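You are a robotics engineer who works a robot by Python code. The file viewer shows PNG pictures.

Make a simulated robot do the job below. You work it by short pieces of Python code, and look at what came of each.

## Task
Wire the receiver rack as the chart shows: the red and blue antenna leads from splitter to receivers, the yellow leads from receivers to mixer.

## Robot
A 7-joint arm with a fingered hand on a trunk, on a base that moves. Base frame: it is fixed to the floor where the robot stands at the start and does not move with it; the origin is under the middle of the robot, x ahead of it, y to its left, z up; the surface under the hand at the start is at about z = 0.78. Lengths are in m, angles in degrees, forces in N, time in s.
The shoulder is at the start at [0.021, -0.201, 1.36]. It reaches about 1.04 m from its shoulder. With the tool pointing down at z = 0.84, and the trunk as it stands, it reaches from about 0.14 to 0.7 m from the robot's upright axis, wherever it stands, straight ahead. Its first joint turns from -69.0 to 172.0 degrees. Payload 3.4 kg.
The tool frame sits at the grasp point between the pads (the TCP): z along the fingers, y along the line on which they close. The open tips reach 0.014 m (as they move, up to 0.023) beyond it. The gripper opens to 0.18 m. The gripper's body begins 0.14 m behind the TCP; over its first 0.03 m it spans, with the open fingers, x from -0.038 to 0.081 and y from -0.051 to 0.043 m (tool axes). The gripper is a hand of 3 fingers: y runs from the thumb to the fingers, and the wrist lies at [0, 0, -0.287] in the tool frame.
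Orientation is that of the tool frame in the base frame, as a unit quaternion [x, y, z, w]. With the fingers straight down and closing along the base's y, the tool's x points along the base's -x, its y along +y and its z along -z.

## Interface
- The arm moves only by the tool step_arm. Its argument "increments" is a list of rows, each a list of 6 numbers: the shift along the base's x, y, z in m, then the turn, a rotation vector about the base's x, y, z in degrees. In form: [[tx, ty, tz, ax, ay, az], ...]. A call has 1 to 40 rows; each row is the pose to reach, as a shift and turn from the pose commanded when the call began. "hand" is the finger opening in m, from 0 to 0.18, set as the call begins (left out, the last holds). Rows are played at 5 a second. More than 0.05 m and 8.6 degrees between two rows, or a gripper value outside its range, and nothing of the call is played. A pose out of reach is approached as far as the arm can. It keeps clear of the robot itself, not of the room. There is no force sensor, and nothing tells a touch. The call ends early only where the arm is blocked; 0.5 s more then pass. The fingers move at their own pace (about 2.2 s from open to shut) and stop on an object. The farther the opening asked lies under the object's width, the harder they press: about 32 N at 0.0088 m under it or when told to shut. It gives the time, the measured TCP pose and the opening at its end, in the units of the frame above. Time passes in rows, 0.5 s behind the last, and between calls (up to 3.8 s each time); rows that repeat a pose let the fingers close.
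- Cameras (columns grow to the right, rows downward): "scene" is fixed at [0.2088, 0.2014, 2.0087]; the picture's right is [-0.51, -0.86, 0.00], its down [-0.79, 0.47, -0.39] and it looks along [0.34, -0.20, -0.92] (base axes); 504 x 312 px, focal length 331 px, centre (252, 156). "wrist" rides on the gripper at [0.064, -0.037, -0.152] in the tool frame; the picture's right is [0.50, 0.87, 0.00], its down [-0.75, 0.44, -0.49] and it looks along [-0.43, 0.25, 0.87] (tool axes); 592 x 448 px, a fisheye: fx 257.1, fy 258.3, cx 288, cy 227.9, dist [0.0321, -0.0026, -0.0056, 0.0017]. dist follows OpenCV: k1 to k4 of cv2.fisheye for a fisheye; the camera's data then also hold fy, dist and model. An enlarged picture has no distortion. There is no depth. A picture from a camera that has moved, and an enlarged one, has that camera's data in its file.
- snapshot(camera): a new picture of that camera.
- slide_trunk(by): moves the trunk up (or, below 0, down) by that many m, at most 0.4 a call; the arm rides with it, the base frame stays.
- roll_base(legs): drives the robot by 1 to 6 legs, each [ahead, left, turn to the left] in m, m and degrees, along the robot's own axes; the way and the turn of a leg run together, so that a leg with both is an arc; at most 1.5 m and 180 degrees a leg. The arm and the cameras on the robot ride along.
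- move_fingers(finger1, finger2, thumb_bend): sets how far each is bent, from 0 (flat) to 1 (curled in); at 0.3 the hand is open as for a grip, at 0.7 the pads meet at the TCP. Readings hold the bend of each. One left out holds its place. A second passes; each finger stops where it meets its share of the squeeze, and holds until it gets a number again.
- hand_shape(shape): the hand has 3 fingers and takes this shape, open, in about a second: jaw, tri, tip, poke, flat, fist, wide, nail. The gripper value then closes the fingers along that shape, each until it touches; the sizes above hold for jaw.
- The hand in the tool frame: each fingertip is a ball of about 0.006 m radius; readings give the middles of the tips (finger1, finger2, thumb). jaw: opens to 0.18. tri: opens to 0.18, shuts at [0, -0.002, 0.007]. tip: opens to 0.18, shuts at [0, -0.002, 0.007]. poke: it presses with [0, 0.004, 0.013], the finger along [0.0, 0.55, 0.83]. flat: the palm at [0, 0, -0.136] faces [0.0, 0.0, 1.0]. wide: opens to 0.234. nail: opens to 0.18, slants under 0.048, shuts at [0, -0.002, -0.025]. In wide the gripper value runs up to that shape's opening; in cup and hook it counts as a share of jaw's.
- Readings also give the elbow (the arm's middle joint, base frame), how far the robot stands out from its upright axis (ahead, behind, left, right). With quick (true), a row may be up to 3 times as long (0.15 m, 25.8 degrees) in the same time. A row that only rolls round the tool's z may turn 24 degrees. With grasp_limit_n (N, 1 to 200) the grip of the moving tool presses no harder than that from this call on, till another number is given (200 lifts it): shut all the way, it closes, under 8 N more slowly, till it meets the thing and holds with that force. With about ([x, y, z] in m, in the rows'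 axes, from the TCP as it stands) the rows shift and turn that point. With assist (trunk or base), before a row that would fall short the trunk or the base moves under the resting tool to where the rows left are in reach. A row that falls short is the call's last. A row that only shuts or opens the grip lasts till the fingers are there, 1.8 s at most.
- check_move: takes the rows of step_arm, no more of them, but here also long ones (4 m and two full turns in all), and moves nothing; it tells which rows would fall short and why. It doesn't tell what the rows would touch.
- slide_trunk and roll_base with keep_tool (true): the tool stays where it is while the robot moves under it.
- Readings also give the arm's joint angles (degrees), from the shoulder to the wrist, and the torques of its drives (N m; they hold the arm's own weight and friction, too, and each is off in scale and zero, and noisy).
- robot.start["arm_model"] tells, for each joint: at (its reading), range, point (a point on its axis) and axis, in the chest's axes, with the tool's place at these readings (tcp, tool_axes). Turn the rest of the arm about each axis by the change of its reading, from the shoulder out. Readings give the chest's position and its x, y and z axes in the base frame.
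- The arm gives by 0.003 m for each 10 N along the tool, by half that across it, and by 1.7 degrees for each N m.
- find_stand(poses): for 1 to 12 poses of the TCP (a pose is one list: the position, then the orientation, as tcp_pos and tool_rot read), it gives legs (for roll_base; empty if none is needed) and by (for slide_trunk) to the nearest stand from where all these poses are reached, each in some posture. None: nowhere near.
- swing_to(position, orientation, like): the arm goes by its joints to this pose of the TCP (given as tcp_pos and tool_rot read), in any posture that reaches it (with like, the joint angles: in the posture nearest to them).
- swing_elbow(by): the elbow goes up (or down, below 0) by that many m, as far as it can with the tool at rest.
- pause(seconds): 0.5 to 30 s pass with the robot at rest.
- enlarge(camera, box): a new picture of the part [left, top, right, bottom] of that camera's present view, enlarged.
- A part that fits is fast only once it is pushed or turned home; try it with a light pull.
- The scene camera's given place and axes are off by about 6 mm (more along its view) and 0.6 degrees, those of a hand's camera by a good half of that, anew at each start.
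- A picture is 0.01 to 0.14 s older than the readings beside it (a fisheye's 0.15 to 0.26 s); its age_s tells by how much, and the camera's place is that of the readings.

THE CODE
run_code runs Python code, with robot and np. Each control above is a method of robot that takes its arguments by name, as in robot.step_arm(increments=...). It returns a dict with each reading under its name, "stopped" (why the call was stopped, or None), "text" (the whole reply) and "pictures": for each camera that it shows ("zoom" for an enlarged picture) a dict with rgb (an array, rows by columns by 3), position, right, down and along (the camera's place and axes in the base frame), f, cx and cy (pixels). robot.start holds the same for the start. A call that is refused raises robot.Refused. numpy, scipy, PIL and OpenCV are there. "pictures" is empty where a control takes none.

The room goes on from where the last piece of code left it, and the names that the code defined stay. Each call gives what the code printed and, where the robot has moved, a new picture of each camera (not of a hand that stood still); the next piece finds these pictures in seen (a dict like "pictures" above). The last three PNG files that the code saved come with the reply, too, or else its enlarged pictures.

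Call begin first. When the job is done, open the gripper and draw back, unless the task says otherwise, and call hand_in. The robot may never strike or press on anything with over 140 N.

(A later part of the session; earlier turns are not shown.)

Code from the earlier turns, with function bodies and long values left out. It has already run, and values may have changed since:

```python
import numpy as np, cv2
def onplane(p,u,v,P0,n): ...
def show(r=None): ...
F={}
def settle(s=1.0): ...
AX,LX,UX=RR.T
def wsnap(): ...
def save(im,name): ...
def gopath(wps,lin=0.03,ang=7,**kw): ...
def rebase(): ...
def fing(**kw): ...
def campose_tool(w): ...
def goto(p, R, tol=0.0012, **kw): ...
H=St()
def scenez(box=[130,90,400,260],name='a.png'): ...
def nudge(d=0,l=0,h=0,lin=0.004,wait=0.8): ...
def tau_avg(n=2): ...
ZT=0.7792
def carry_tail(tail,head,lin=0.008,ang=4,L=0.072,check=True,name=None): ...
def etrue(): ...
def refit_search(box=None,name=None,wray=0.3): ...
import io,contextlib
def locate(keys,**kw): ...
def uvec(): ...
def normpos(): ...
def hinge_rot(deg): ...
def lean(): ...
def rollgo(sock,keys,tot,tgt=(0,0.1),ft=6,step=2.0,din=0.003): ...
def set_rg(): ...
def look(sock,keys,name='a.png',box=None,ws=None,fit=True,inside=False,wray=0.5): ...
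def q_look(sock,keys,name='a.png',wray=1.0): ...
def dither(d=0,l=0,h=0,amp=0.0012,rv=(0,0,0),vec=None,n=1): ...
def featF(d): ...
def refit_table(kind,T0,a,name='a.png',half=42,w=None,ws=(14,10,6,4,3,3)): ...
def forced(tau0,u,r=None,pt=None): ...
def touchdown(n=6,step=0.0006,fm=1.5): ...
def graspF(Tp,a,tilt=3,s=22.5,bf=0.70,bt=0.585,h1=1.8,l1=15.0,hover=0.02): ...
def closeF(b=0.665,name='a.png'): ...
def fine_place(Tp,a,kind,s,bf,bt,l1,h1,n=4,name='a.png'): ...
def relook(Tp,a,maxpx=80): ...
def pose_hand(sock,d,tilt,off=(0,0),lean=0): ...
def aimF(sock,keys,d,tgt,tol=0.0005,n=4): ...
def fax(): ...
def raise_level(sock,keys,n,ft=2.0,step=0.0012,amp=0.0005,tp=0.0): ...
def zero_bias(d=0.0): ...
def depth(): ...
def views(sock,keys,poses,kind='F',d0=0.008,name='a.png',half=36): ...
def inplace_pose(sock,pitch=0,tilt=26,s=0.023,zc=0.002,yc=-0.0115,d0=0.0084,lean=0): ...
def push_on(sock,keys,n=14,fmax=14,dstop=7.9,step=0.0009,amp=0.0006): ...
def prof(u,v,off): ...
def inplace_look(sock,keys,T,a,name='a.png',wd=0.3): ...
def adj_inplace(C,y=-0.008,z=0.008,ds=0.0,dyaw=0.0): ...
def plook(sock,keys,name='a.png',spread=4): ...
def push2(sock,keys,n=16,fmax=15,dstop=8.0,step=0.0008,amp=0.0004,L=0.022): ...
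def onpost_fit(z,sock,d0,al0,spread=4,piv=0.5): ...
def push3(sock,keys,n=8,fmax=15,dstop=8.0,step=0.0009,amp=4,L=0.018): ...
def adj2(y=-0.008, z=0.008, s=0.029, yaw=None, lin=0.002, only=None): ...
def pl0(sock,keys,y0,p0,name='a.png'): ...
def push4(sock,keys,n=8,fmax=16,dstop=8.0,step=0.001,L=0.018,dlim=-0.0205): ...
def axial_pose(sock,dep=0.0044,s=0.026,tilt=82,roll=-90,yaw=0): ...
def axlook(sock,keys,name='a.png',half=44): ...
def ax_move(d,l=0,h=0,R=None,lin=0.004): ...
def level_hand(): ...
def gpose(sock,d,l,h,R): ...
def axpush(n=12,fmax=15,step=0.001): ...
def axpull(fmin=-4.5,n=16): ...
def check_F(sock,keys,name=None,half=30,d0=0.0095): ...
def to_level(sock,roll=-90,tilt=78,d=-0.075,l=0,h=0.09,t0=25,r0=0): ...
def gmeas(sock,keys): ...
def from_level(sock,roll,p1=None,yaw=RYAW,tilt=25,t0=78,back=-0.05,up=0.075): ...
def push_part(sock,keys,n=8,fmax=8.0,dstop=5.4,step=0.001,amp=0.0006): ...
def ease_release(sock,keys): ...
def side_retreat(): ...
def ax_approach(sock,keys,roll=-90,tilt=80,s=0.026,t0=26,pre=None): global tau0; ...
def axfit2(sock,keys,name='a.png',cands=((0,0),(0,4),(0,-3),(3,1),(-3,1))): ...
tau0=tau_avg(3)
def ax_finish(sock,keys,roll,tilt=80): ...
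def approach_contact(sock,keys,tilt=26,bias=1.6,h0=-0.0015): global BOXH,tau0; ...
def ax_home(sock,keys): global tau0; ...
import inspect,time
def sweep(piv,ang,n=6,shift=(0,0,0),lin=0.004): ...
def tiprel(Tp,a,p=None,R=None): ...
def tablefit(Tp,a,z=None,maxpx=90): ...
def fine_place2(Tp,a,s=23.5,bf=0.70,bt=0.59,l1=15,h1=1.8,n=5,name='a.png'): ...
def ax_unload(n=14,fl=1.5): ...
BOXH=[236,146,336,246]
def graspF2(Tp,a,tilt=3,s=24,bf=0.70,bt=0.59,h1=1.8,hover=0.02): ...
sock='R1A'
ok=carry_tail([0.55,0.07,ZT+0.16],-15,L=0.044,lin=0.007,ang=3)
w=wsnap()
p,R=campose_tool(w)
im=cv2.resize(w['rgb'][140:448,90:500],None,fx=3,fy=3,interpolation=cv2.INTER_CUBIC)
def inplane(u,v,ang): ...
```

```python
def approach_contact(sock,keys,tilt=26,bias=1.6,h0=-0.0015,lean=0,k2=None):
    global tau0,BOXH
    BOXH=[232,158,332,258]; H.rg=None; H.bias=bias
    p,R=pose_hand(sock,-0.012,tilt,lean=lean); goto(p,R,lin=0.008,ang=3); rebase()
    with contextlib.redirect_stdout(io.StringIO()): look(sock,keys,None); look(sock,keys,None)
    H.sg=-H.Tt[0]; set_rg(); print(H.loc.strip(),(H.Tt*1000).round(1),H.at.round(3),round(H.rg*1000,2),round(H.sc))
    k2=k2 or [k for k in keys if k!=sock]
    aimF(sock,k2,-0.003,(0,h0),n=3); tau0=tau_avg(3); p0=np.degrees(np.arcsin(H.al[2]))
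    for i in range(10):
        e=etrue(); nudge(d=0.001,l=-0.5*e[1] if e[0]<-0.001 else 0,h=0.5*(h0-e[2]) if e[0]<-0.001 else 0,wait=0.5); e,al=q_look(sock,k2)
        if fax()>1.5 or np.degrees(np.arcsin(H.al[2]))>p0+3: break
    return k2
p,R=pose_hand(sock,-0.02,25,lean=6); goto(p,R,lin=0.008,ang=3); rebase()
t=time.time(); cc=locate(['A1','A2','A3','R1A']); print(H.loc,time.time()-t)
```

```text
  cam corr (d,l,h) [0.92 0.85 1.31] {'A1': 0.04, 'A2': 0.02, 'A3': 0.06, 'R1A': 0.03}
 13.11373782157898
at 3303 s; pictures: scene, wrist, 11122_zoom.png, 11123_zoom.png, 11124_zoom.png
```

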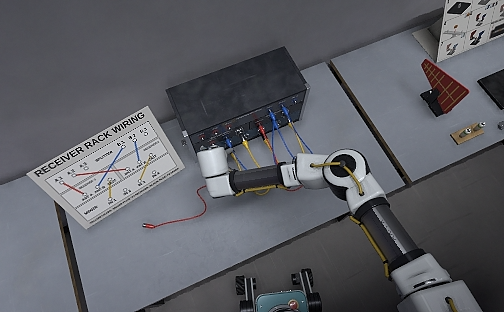

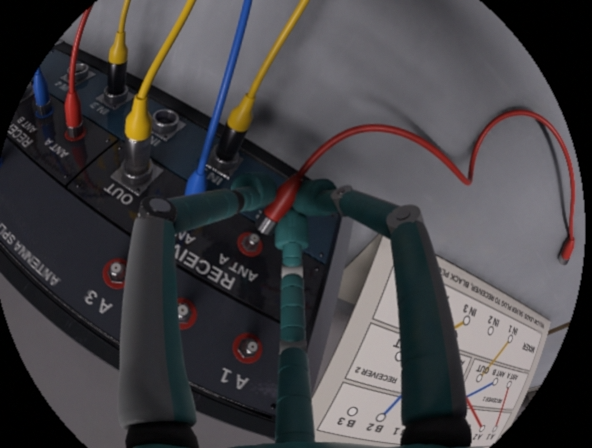

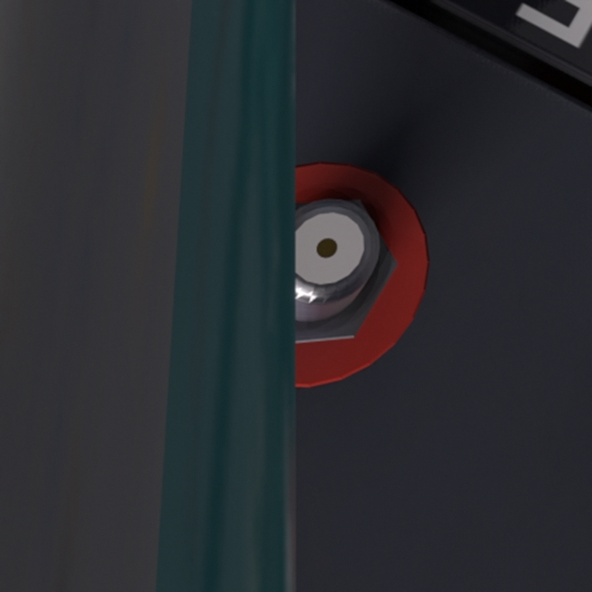

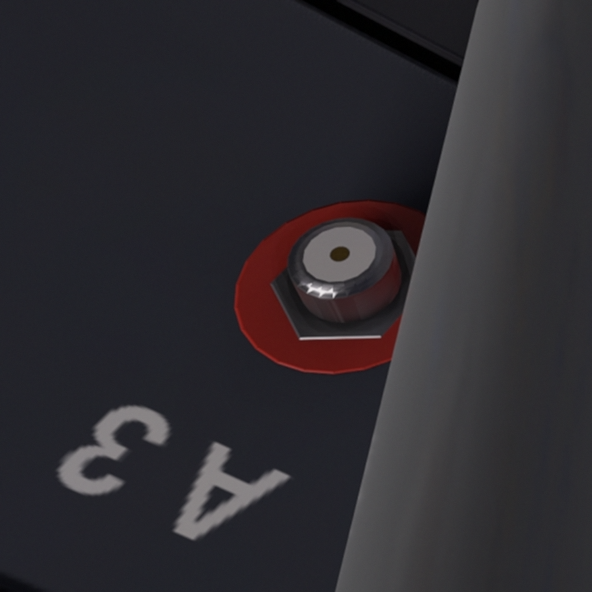

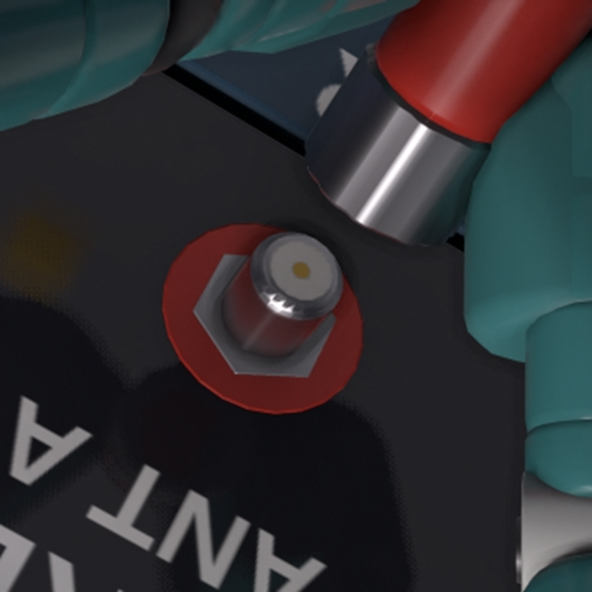

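```python
k2=approach_contact(sock,['A1','A3','R1A'],tilt=25,lean=6,k2=['A1','A3']); print(k2, normpos())
```

```text
cam corr (d,l,h) [ 0.28 -0.47 -0.15] {'A1': 0.03, 'A3': 0.01, 'R1A': 0.02} [-24.4  -9.3  10.3] [-0.999 -0.047 -0.006] 171.87 51
   aim [-11.13   0.54   0.96] [-0.5 25.4] 2 51
   aim [-2.67 -0.77 -2.27] [-0.6 25.4] 2 48
   aim [-3.41 -0.21 -2.39] [-0.6 25.4] 2 46
e [-2.25 -0.36 -1.35] norm [-0.1  -3.06] y/p [-0.6 24.5] F 0.1 fv [0.  0.  0.1] eff -0.3 cc 2 sc 50 fx [4.4, -7.3]
e [-1.79  0.08 -1.5 ] norm [ 0.29 -2.87] y/p [-0.7 24.4] F 0.2 fv [-0.2 -0.1  0.5] eff -0.3 cc 2 sc 51 fx [4.4, -7.3]
e [-0.44  0.14 -1.67] norm [ 0.19 -2.01] y/p [-0.7 24.4] F 0.2 fv [ 0.3  0.1 -0.2] eff -0.2 cc 2 sc 53 fx [4.4, -7.3]
e [ 0.77 -0.23 -1.88] norm [-0.32 -1.29] y/p [-0.6 24.4] F -0.1 fv [-0.5  0.   0.6] eff -0.2 cc 2 sc 55 fx [4.4, -7.3]
e [ 2.2  -0.21 -1.95] norm [-0.47 -0.28] y/p [-0.6 24.6] F 0.2 fv [-0.2 -0.1  0.5] eff -0.4 cc 2 sc 51 fx [4.4, -7.3]
e [ 2.2  -0.13 -2.01] norm [-0.39 -0.34] y/p [-0.5 24.5] F -0.1 fv [ 0.2 -0.  -0.4] eff -0.3 cc 2 sc 51 fx [4.4, -7.3]
e [ 1.87  0.03 -0.87] norm [-0.19  0.55] y/p [-0.3 27.4] F 2.2 fv [ 2.3  0.1 -0.2] eff -3.7 cc 2 sc 52 fx [4.4, -6.1]
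['A1', 'A3'] [-0.1906  0.5504]
at 3317 s; pictures: scene, wrist, a.png
```

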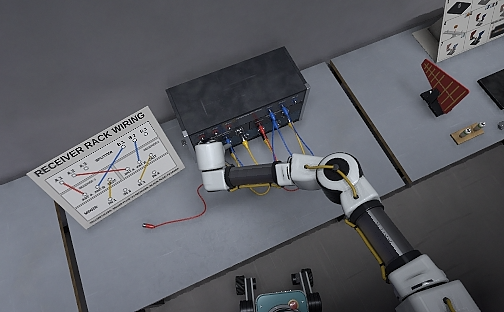

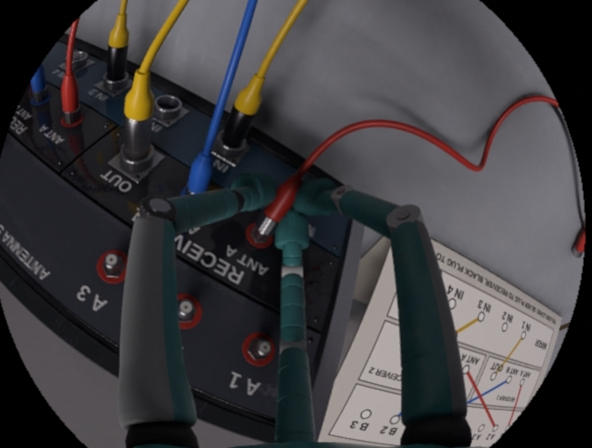

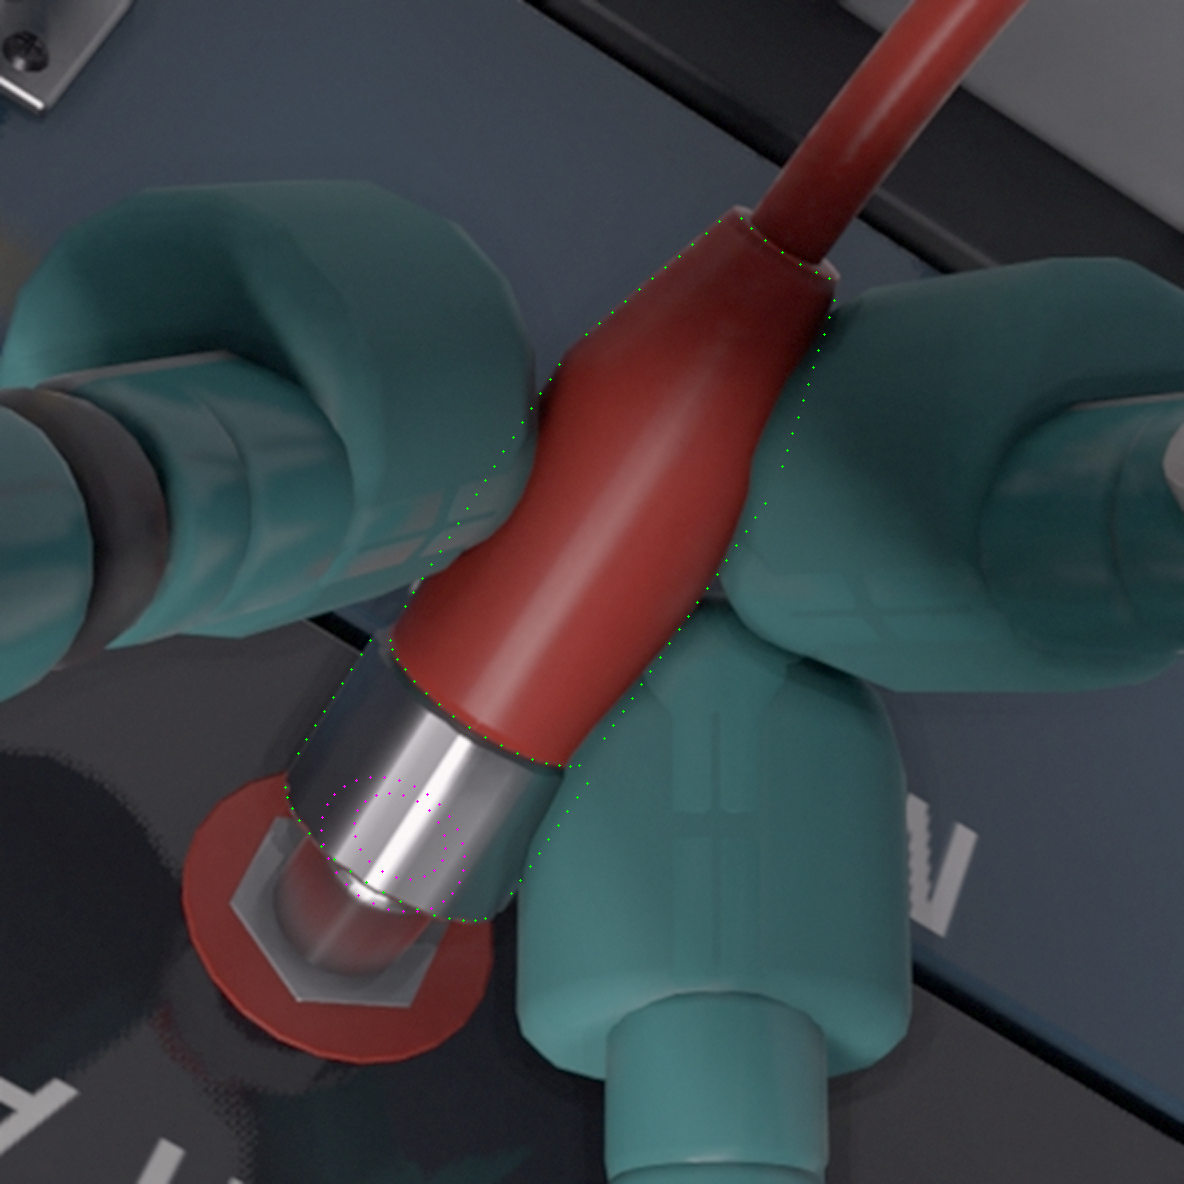

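```python
print(raise_level(sock,k2,12,ft=2.3,step=0.0016))
```

```text
e [ 2.32  0.1  -0.89] norm [-0.18  0.88] y/p [ 0.9 26. ] F 2.7 fv [ 3.1 -0.7 -0.3] eff -2.1 cc 2 sc 52 fx [6.0, -6.1]
e [ 3.14  0.07 -0.93] norm [-0.3   1.48] y/p [ 0.3 22.3] F 3.2 fv [ 3.7 -0.3 -0.5] eff 2.0 cc 2 sc 55 fx [6.0, -6.1]
e [ 3.08  0.01 -0.89] norm [-0.34  1.5 ] y/p [-0.2 19.8] F 2.8 fv [1.9 0.1 1. ] eff 4.6 cc 2 sc 54 fx [6.0, -6.1]
e [ 3.5  -0.   -0.79] norm [-0.41  1.97] y/p [-0.1 15.8] F 4.2 fv [ 4.  -0.7  0.5] eff 8.8 cc 2 sc 52 fx [6.0, -6.1]
e [ 3.49  0.06 -0.6 ] norm [-0.34  2.18] y/p [-0.3 12.1] F 2.9 fv [ 2.2 -0.7  1.2] eff 12.7 cc 2 sc 50 fx [6.0, -6.1]
e [ 3.17  0.12 -0.46] norm [-0.25  2.1 ] y/p [-0.5  8.9] F 2.1 fv [ 1.3 -0.6  1.2] eff 15.9 cc 2 sc 52 fx [6.0, -6.1]
e [ 3.18  0.08 -0.43] norm [-0.28  2.18] y/p [-0.5  5.3] F 2.6 fv [ 2.3 -0.1  0.5] eff 19.5 cc 2 sc 47 fx [6.0, -6.1]
e [ 3.12 -0.05 -0.46] norm [-0.41  2.12] y/p [0.2 3.5] F 3.3 fv [ 2.9 -0.9  0.8] eff 21.3 cc 2 sc 43 fx [6.0, -6.1]
e [ 2.95 -0.03 -0.31] norm [-0.36  2.16] y/p [-0.   0.7] F 2.1 fv [ 2.  -0.5  0.3] eff 24.1 cc 2 sc 41 fx [5.6, -6.1]
2
at 3333 s; pictures: scene, wrist, a.png
```

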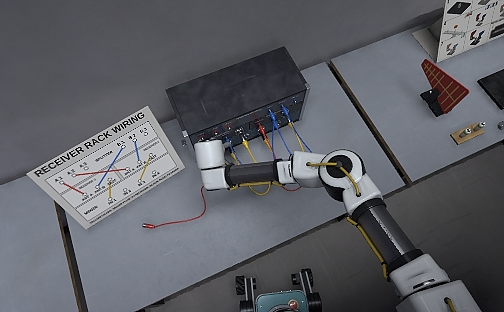

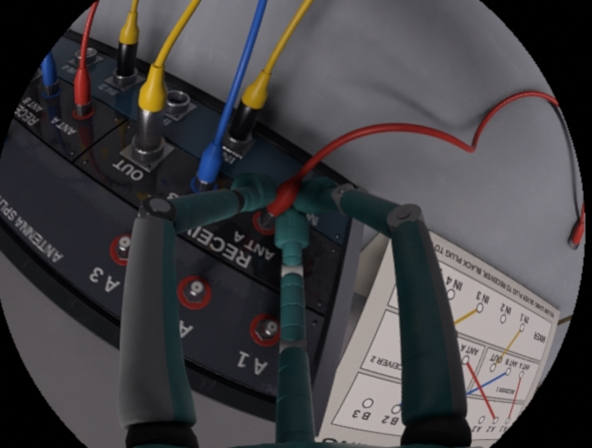

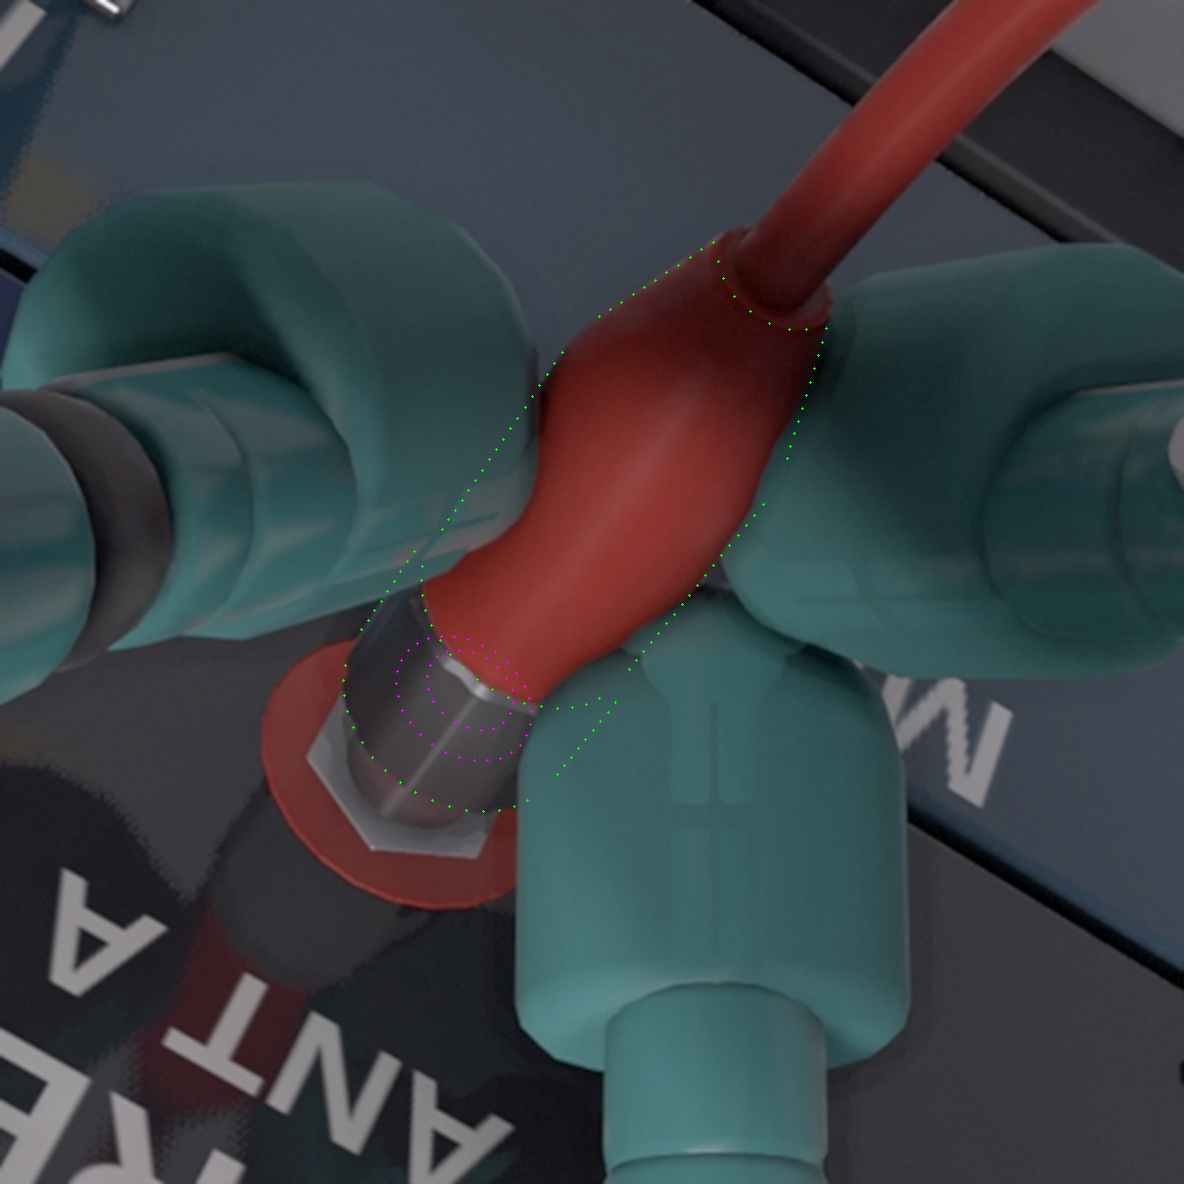

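```python
k2=['A2','A1']
print(push_part(sock,k2,dstop=4.9))
```

```text
e [ 3.03 -0.03 -0.46] norm [-0.37  2.1 ] y/p [-0.5 -0.3] F 3.9 fv [ 3.5 -0.6  0.6] eff 25.0 cc 2 sc 39 fx [5.6, -6.1]
      depth 2.48 s 23.9 tcp d -25.9
e [ 3.67  0.05 -0.5 ] norm [-0.37  2.62] y/p [-0.5 -0.9] F 4.7 fv [ 4.8 -0.7  0.3] eff 25.6 cc 2 sc 39 fx [5.6, -6.1]
      depth 3.08 s 23.8 tcp d -25.1
e [ 4.05  0.02 -0.55] norm [-0.45  2.9 ] y/p [ 0.1 -0.6] F 4.4 fv [ 4.8 -0.9 -0.2] eff 25.2 cc 2 sc 36 fx [7.0, -5.3]
      depth 3.41 s 23.5 tcp d -24.2
e [ 4.28  0.17 -0.36] norm [-0.32  3.26] y/p [0.  0.8] F 5.3 fv [ 5.8  0.  -0.6] eff 24.0 cc 2 sc 36 fx [7.0, -4.5]
      depth 3.85 s 23.3 tcp d -24.6
e [ 4.71  0.01 -0.31] norm [-0.51  3.69] y/p [-1.2  1.6] F 5.8 fv [ 5.9 -0.3 -0.1] eff 23.2 cc 2 sc 35 fx [7.0, -4.6]
      depth 4.34 s 23.0 tcp d -23.7
e [ 5.01  0.2  -0.41] norm [-0.36  3.89] y/p [-1.1  0.8] F 7.3 fv [ 8.5 -0.4 -1.6] eff 24.0 cc 2 sc 34 fx [7.0, -4.6]
      depth 4.53 s 22.7 tcp d -22.9
e [ 5.39  0.09 -0.52] norm [-0.53  4.15] y/p [-1.  -1.2] F 7.0 fv [ 7.9 -1.  -0.8] eff 25.9 cc 2 sc 31 fx [7.0, -4.1]
      depth 4.78 s 22.6 tcp d -22.3
e [ 5.85  0.34 -0.8 ] norm [-0.36  4.32] y/p [-0.3 -0.5] F 7.3 fv [ 8.4 -0.8 -1.3] eff 25.1 cc 2 sc 33 fx [8.4, -4.1]
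      depth 4.94 s 21.9 tcp d -21.4
1
at 3348 s; pictures: scene, wrist, a.png
```

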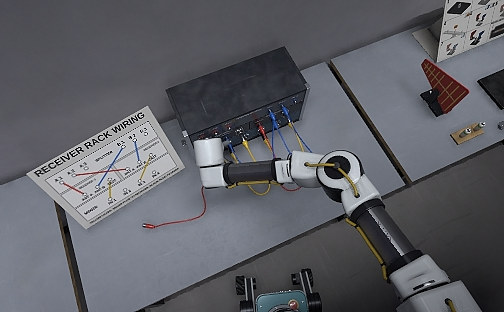

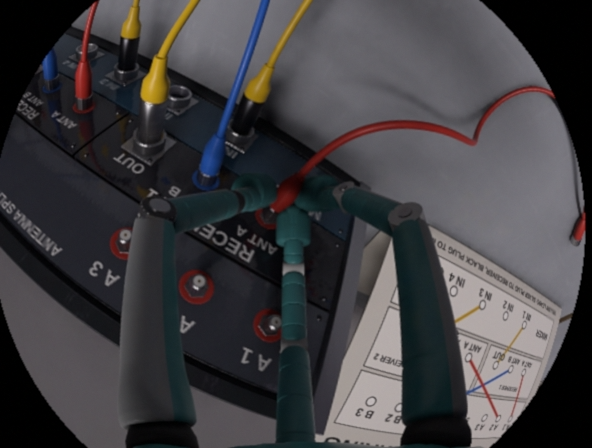

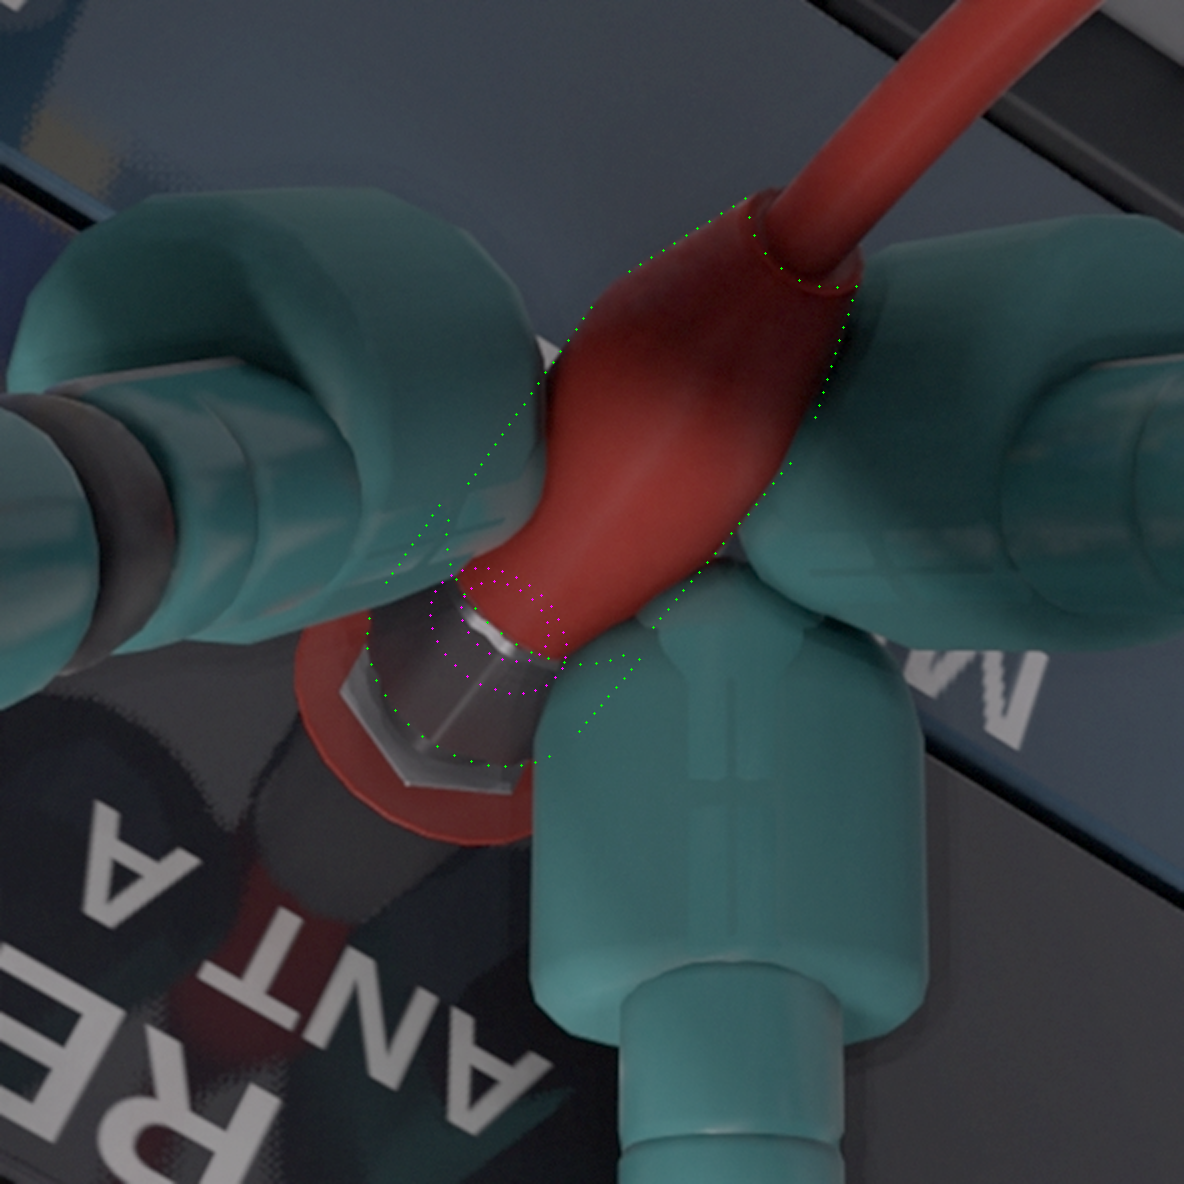

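```python
print(ease_release(sock,k2))
w=wsnap()
# cable direction behind the plug, from both cameras
z=scenez([150,130,300,230],'c.png')
```

```text
eased 0.7 -22.737926217540657
bend [0.68, 0.7, 0.61] gap 0.0193 tips [[9.7, 4.6, 7.3], [-6.9, 4.3, 7.1], [0.4, -28.4, 7.4]]
e [ 4.75 -0.06  0.04] dep 4.80 y/p [ 0.9 -1.5] yz [-10.   14.2] s 26.0 sc 89 cc 2 F -0.0 [-0.3 -0.   0.3] tips [  9.7   4.6  -8.7   5.1   0.4 -27.1] tcp d -24.9
(array([ 0.0048, -0.0001,  0.    ]), array([ 0.8837, -1.5175]))
at 3357 s; pictures: scene, wrist, a.png, c.png
```

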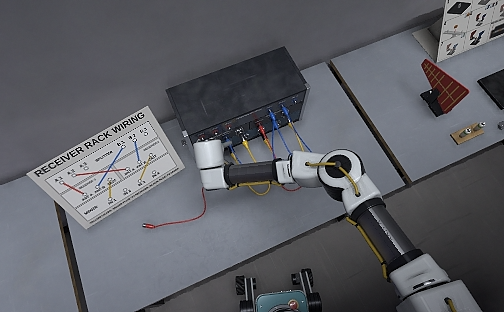

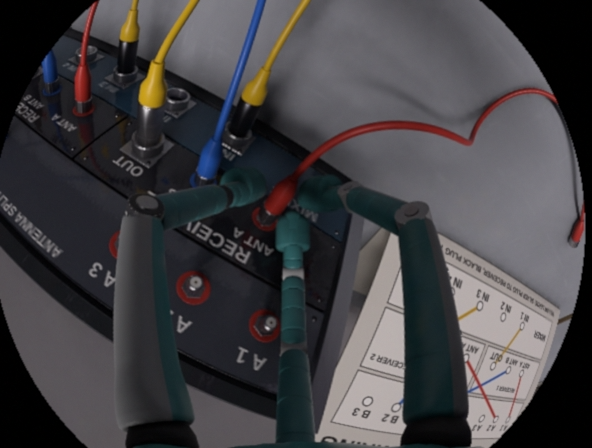

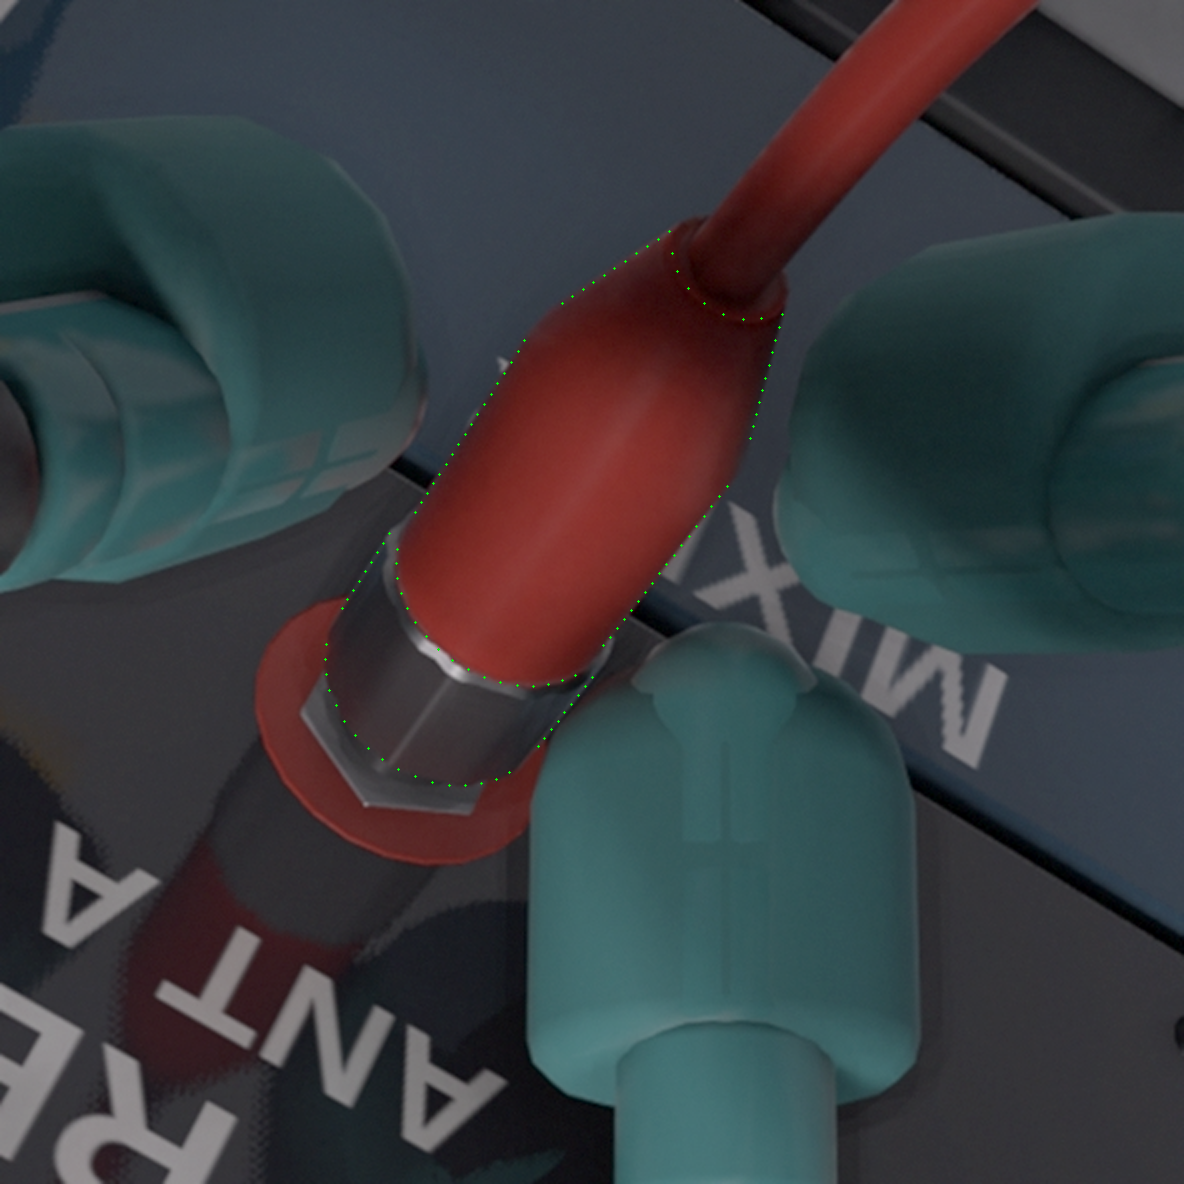

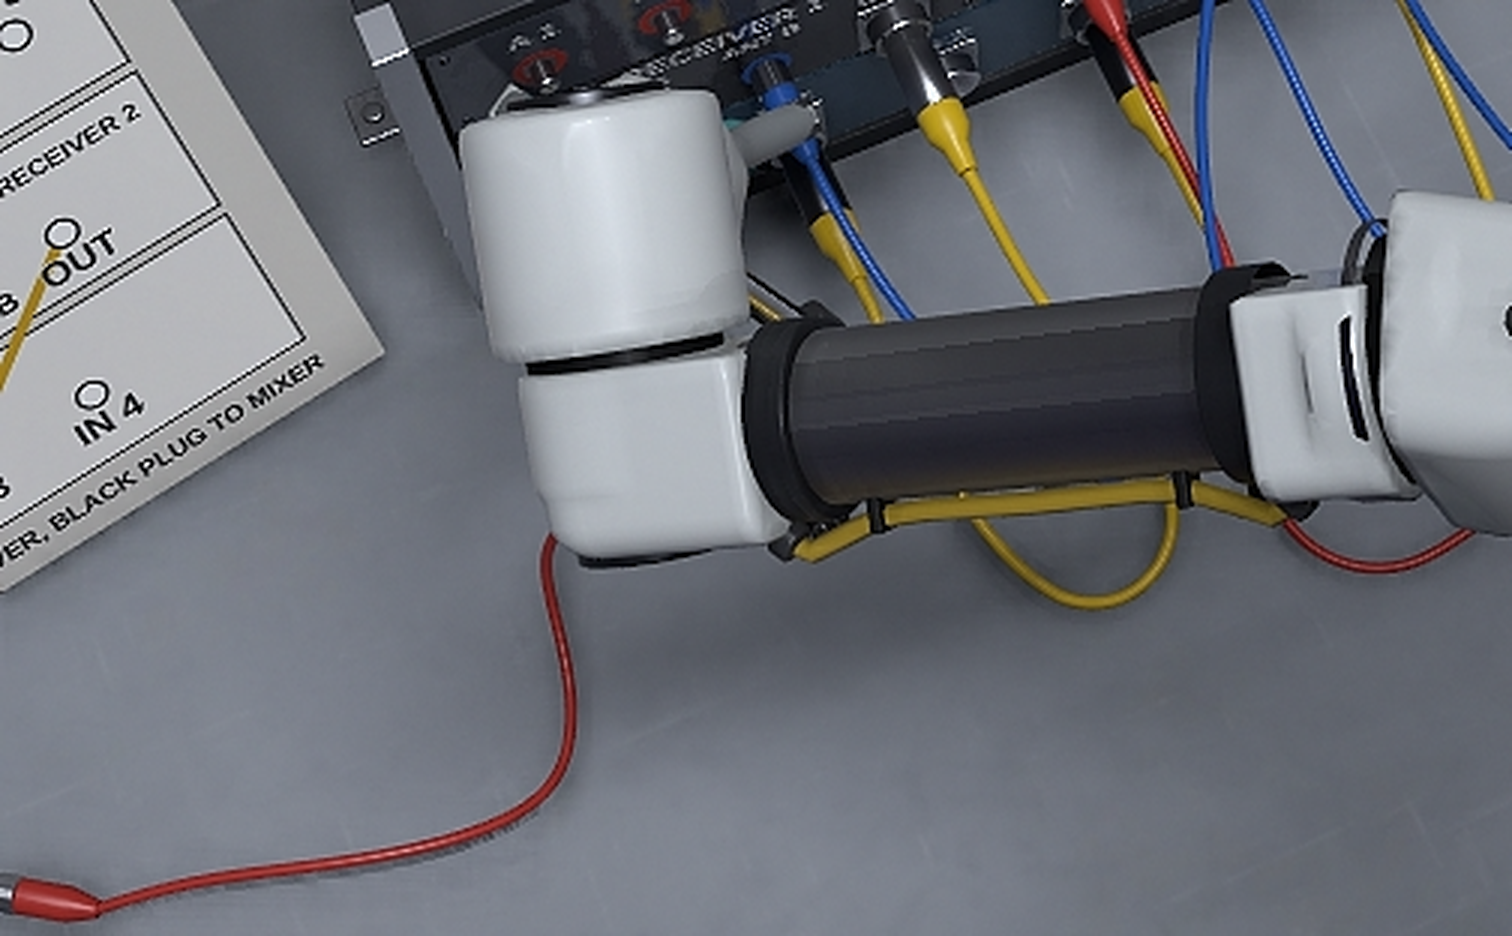

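```python
side_retreat(); keys=['A3','A2']
ax_approach(sock,keys,roll=-58,t0=25)
```

```text
t 3364.0 pos [0.6443 0.0749 0.9617] dp [-1.2549  0.8851 -0.3752] drot [0.03 0.05 0.01] gap 0.0182 stop None 
  q [59.2, 6.3, -124.6, 83.1, -31.4, -75.7, -23.3] tau [17.45, -2.16, 5.74, 4.04, -0.7, -0.5, 0.04]
bend [0.63, 0.63, 0.63] gap 0.0237 tips [[18.4, 11.2, 6.9], [-18.1, 11.6, 8.0], [0.1, -22.5, 7.1]]
g [-56.7  -0.5  29. ] (d,l,h) [-0.45  0.07 -0.81] {'A3': 0.03, 'A2': 0.04}
e [ 5.1  -0.16  0.32] y/p [ 0.7 -1.5] tips centre (d,l,h) [-51.4  -0.3  -0.1] s 56.4 sc 74 (d,l,h) [-0.94 -1.32 -2.5 ] {'A3': 0.13, 'A2': 0.1} F 0.6 [ 0.2 -0.3 -0.5]
e [ 4.84 -0.13  0.22] y/p [ 0.4 -1.6] tips centre (d,l,h) [-21.1   0.2   0.8] s 26.0 sc 65 (d,l,h) [-1.4   0.48 -0.41] {'A3': 0.07, 'A2': 0.09} F 1.2 [ 1.3 -0.2 -0.6]
at 3374 s; pictures: scene, wrist, a.png
```

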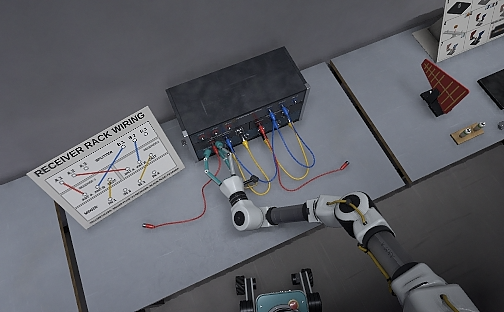

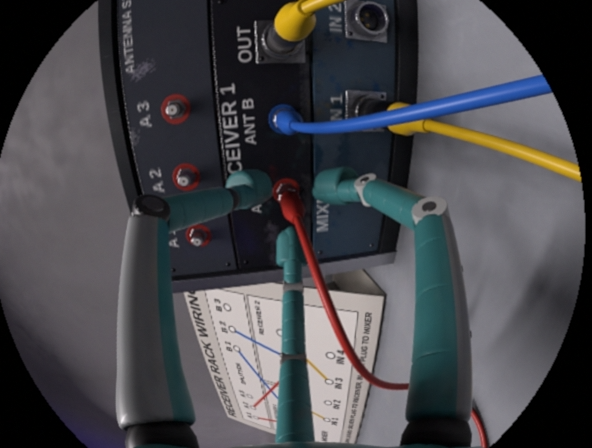

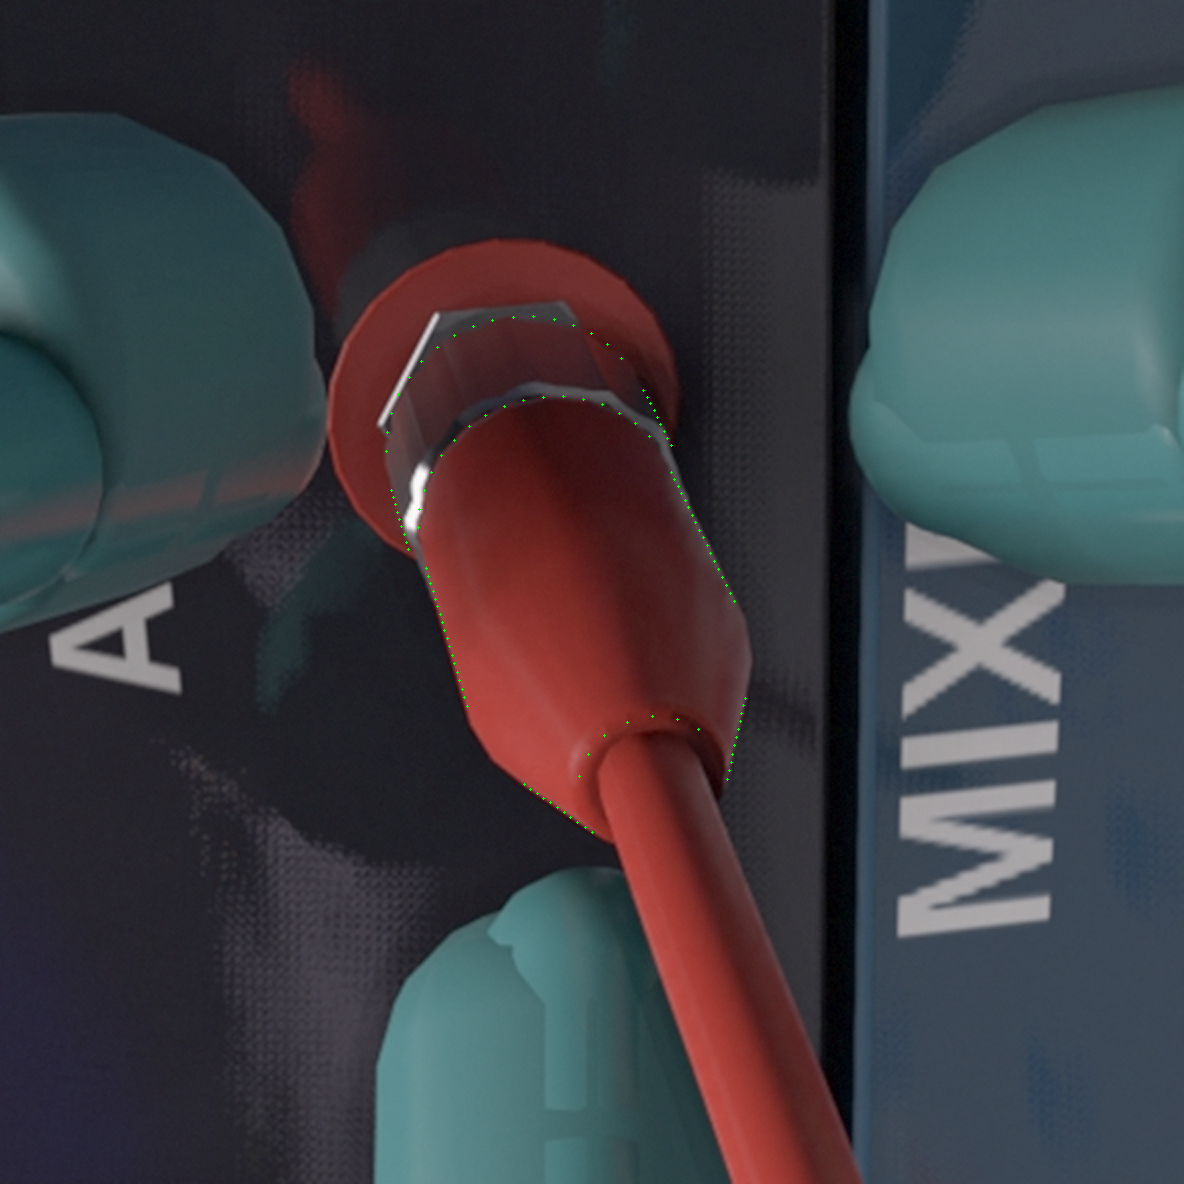

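```python
ax_home(sock,keys)
```

```text
bend [0.66, 0.66, 0.66] gap 0.012 tips [[13.1, 8.0, 7.6], [-13.3, 8.1, 8.0], [0.5, -16.3, 6.8]]
bend [0.68, 0.68, 0.69] gap 0.0038 tips [[9.3, 6.4, 8.2], [-7.7, 6.2, 8.1], [-0.4, -11.4, 8.0]]
e [ 4.8  -0.06  0.05] y/p [-0.4 -1.6] g [-22.2  -0.3   1.4] s 27.0 sc [29, 18, 29] F 1.2 [ 3.1  0.4 -0.9]
push g:F/fv -21.8:1.7/2.3 -21.3:2.6/6.2 -21.4:3.1/7.2 -19.3:4.0/5.7 -19.3:4.1/7.6 -19.1:5.8/9.3 -18.9:8.6/11.8 -18.9:7.7/11.0 -18.1:9.2/12.5 -15.9:8.3/9.2 -14.5:9.4/8.9 -14.3:11.0/11.4 -14.2:11.7/13.7 -13.4:9.8/13.9 -13.3:12.0/14.4 [14.4  0.4 -1.3] [  9.    5.8   6.8  -8.3   5.6   6.3   0.  -12.2   6.9]
e [ 9.72 -0.03  0.03] y/p [-0.2 -1.3] g [-14.1   0.8  -0.4] s 23.8 sc [28, 27, 29] F 12.3 [14.3  0.4 -1.2]
at 3392 s; pictures: scene, wrist, a.png
```

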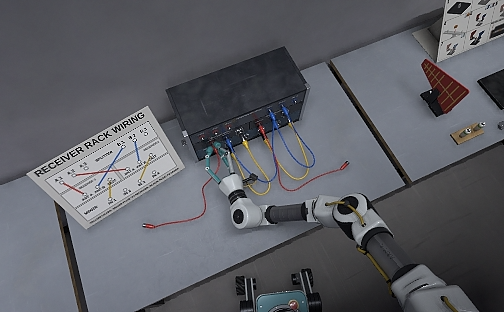

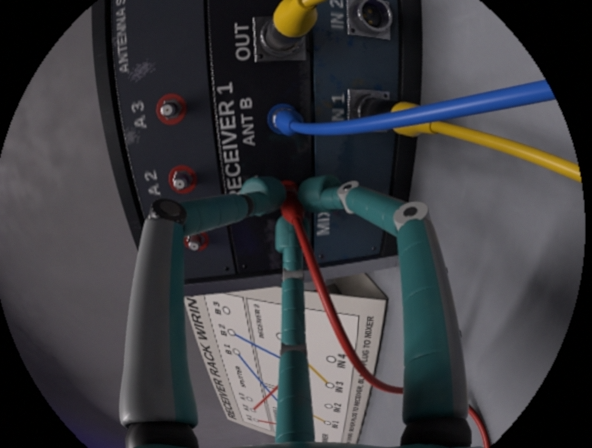

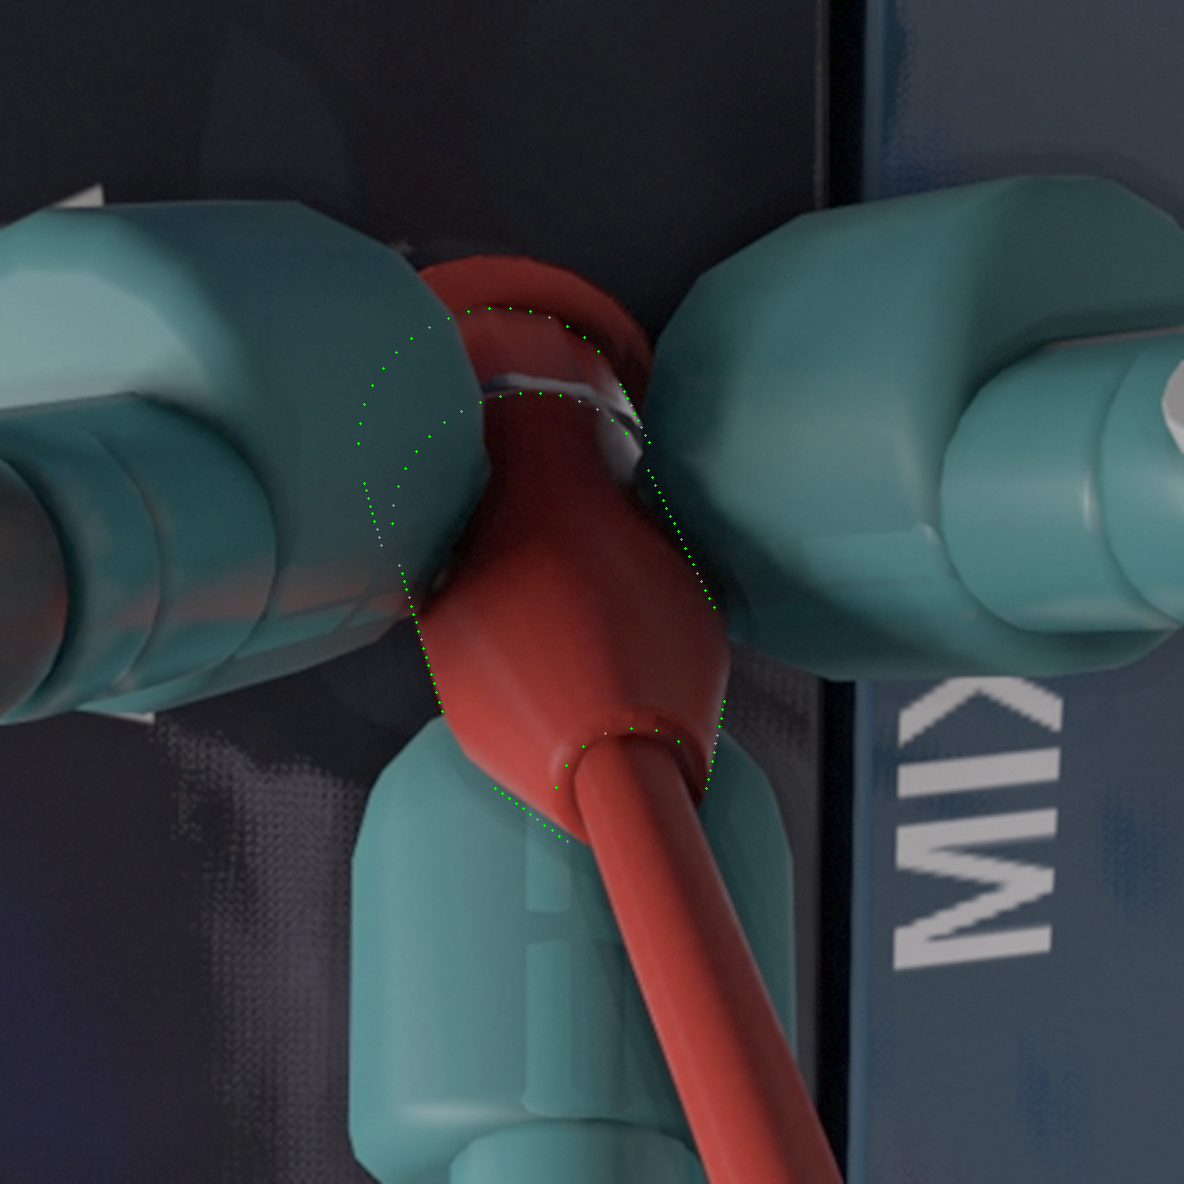

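```python
axpush(n=3,fmax=18); ax_unload()
fing(finger1=0.63,finger2=0.63,thumb_bend=0.63); settle(0.5); H.e=np.array([0.0098,0,0]); H.al=np.array([1.,0,0]); axlook(sock,keys,'b.png')
from_level(sock,-58,p1=F[sock]-AX*0.09+UX*0.125,t0=80); fing(finger1=0.52,finger2=0.52,thumb_bend=0.50); settle(0.5)
save(check_F(sock,keys),'a.png'); z=scenez([60,130,300,290],'c.png')
```

```text
push g:F/fv -14.3:14.5/16.9 -11.1:11.7/15.7 -11.1:12.5/16.5 [16.5  0.8 -2.1] [  9.3   6.    8.1  -8.2   5.9   8.4  -0.1 -11.9   8.6]
unload -11.3:8.8/12.2 -11.5:6.6/10.3 -11.5:5.9/6.3 -11.6:6.4/6.7 -12.2:6.0/4.1 -12.3:4.2/2.9 -12.3:7.2/2.5 -12.3:3.8/-1.4
bend [0.63, 0.63, 0.63] gap 0.0239 tips [[19.0, 10.8, 8.1], [-19.3, 11.2, 7.3], [-0.7, -23.6, 7.0]]
e [ 9.49 -0.22  0.27] y/p [ 0.2 -0.4] tips centre (d,l,h) [-13.7  -0.5   0. ] s 23.2 sc 79 (d,l,h) [-0.49  0.24 -1.34] {'A3': 0.04, 'A2': 0.05} F 0.6 [0.7 0.1 0.1]
t 3412.7 pos [0.6368 0.0755 1.0124] dp [-0.5278  0.3661 -0.1287] drot [-0.05  0.01 -0.08] gap 0.0235 stop None 
  q [61.5, 3.9, -81.7, 94.7, 38.2, -88.1, -22.8] tau [19.51, -3.26, 6.69, 5.0, -1.1, 0.11, 0.09]
bend [0.52, 0.52, 0.5] gap 0.0703 tips [[41.9, 24.3, 8.4], [-40.5, 23.2, 8.5], [0.4, -52.1, 7.4]]
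R1A (d,l,h) [10.6   0.14  0.02] yaw/pitch [-0.   0.3] 96 (d,l,h) [ 0.54 -0.11  0.55] {'A3': 0.16, 'A2': 0.15}
at 3414 s; pictures: scene, wrist, b.png, a.png, c.png
```

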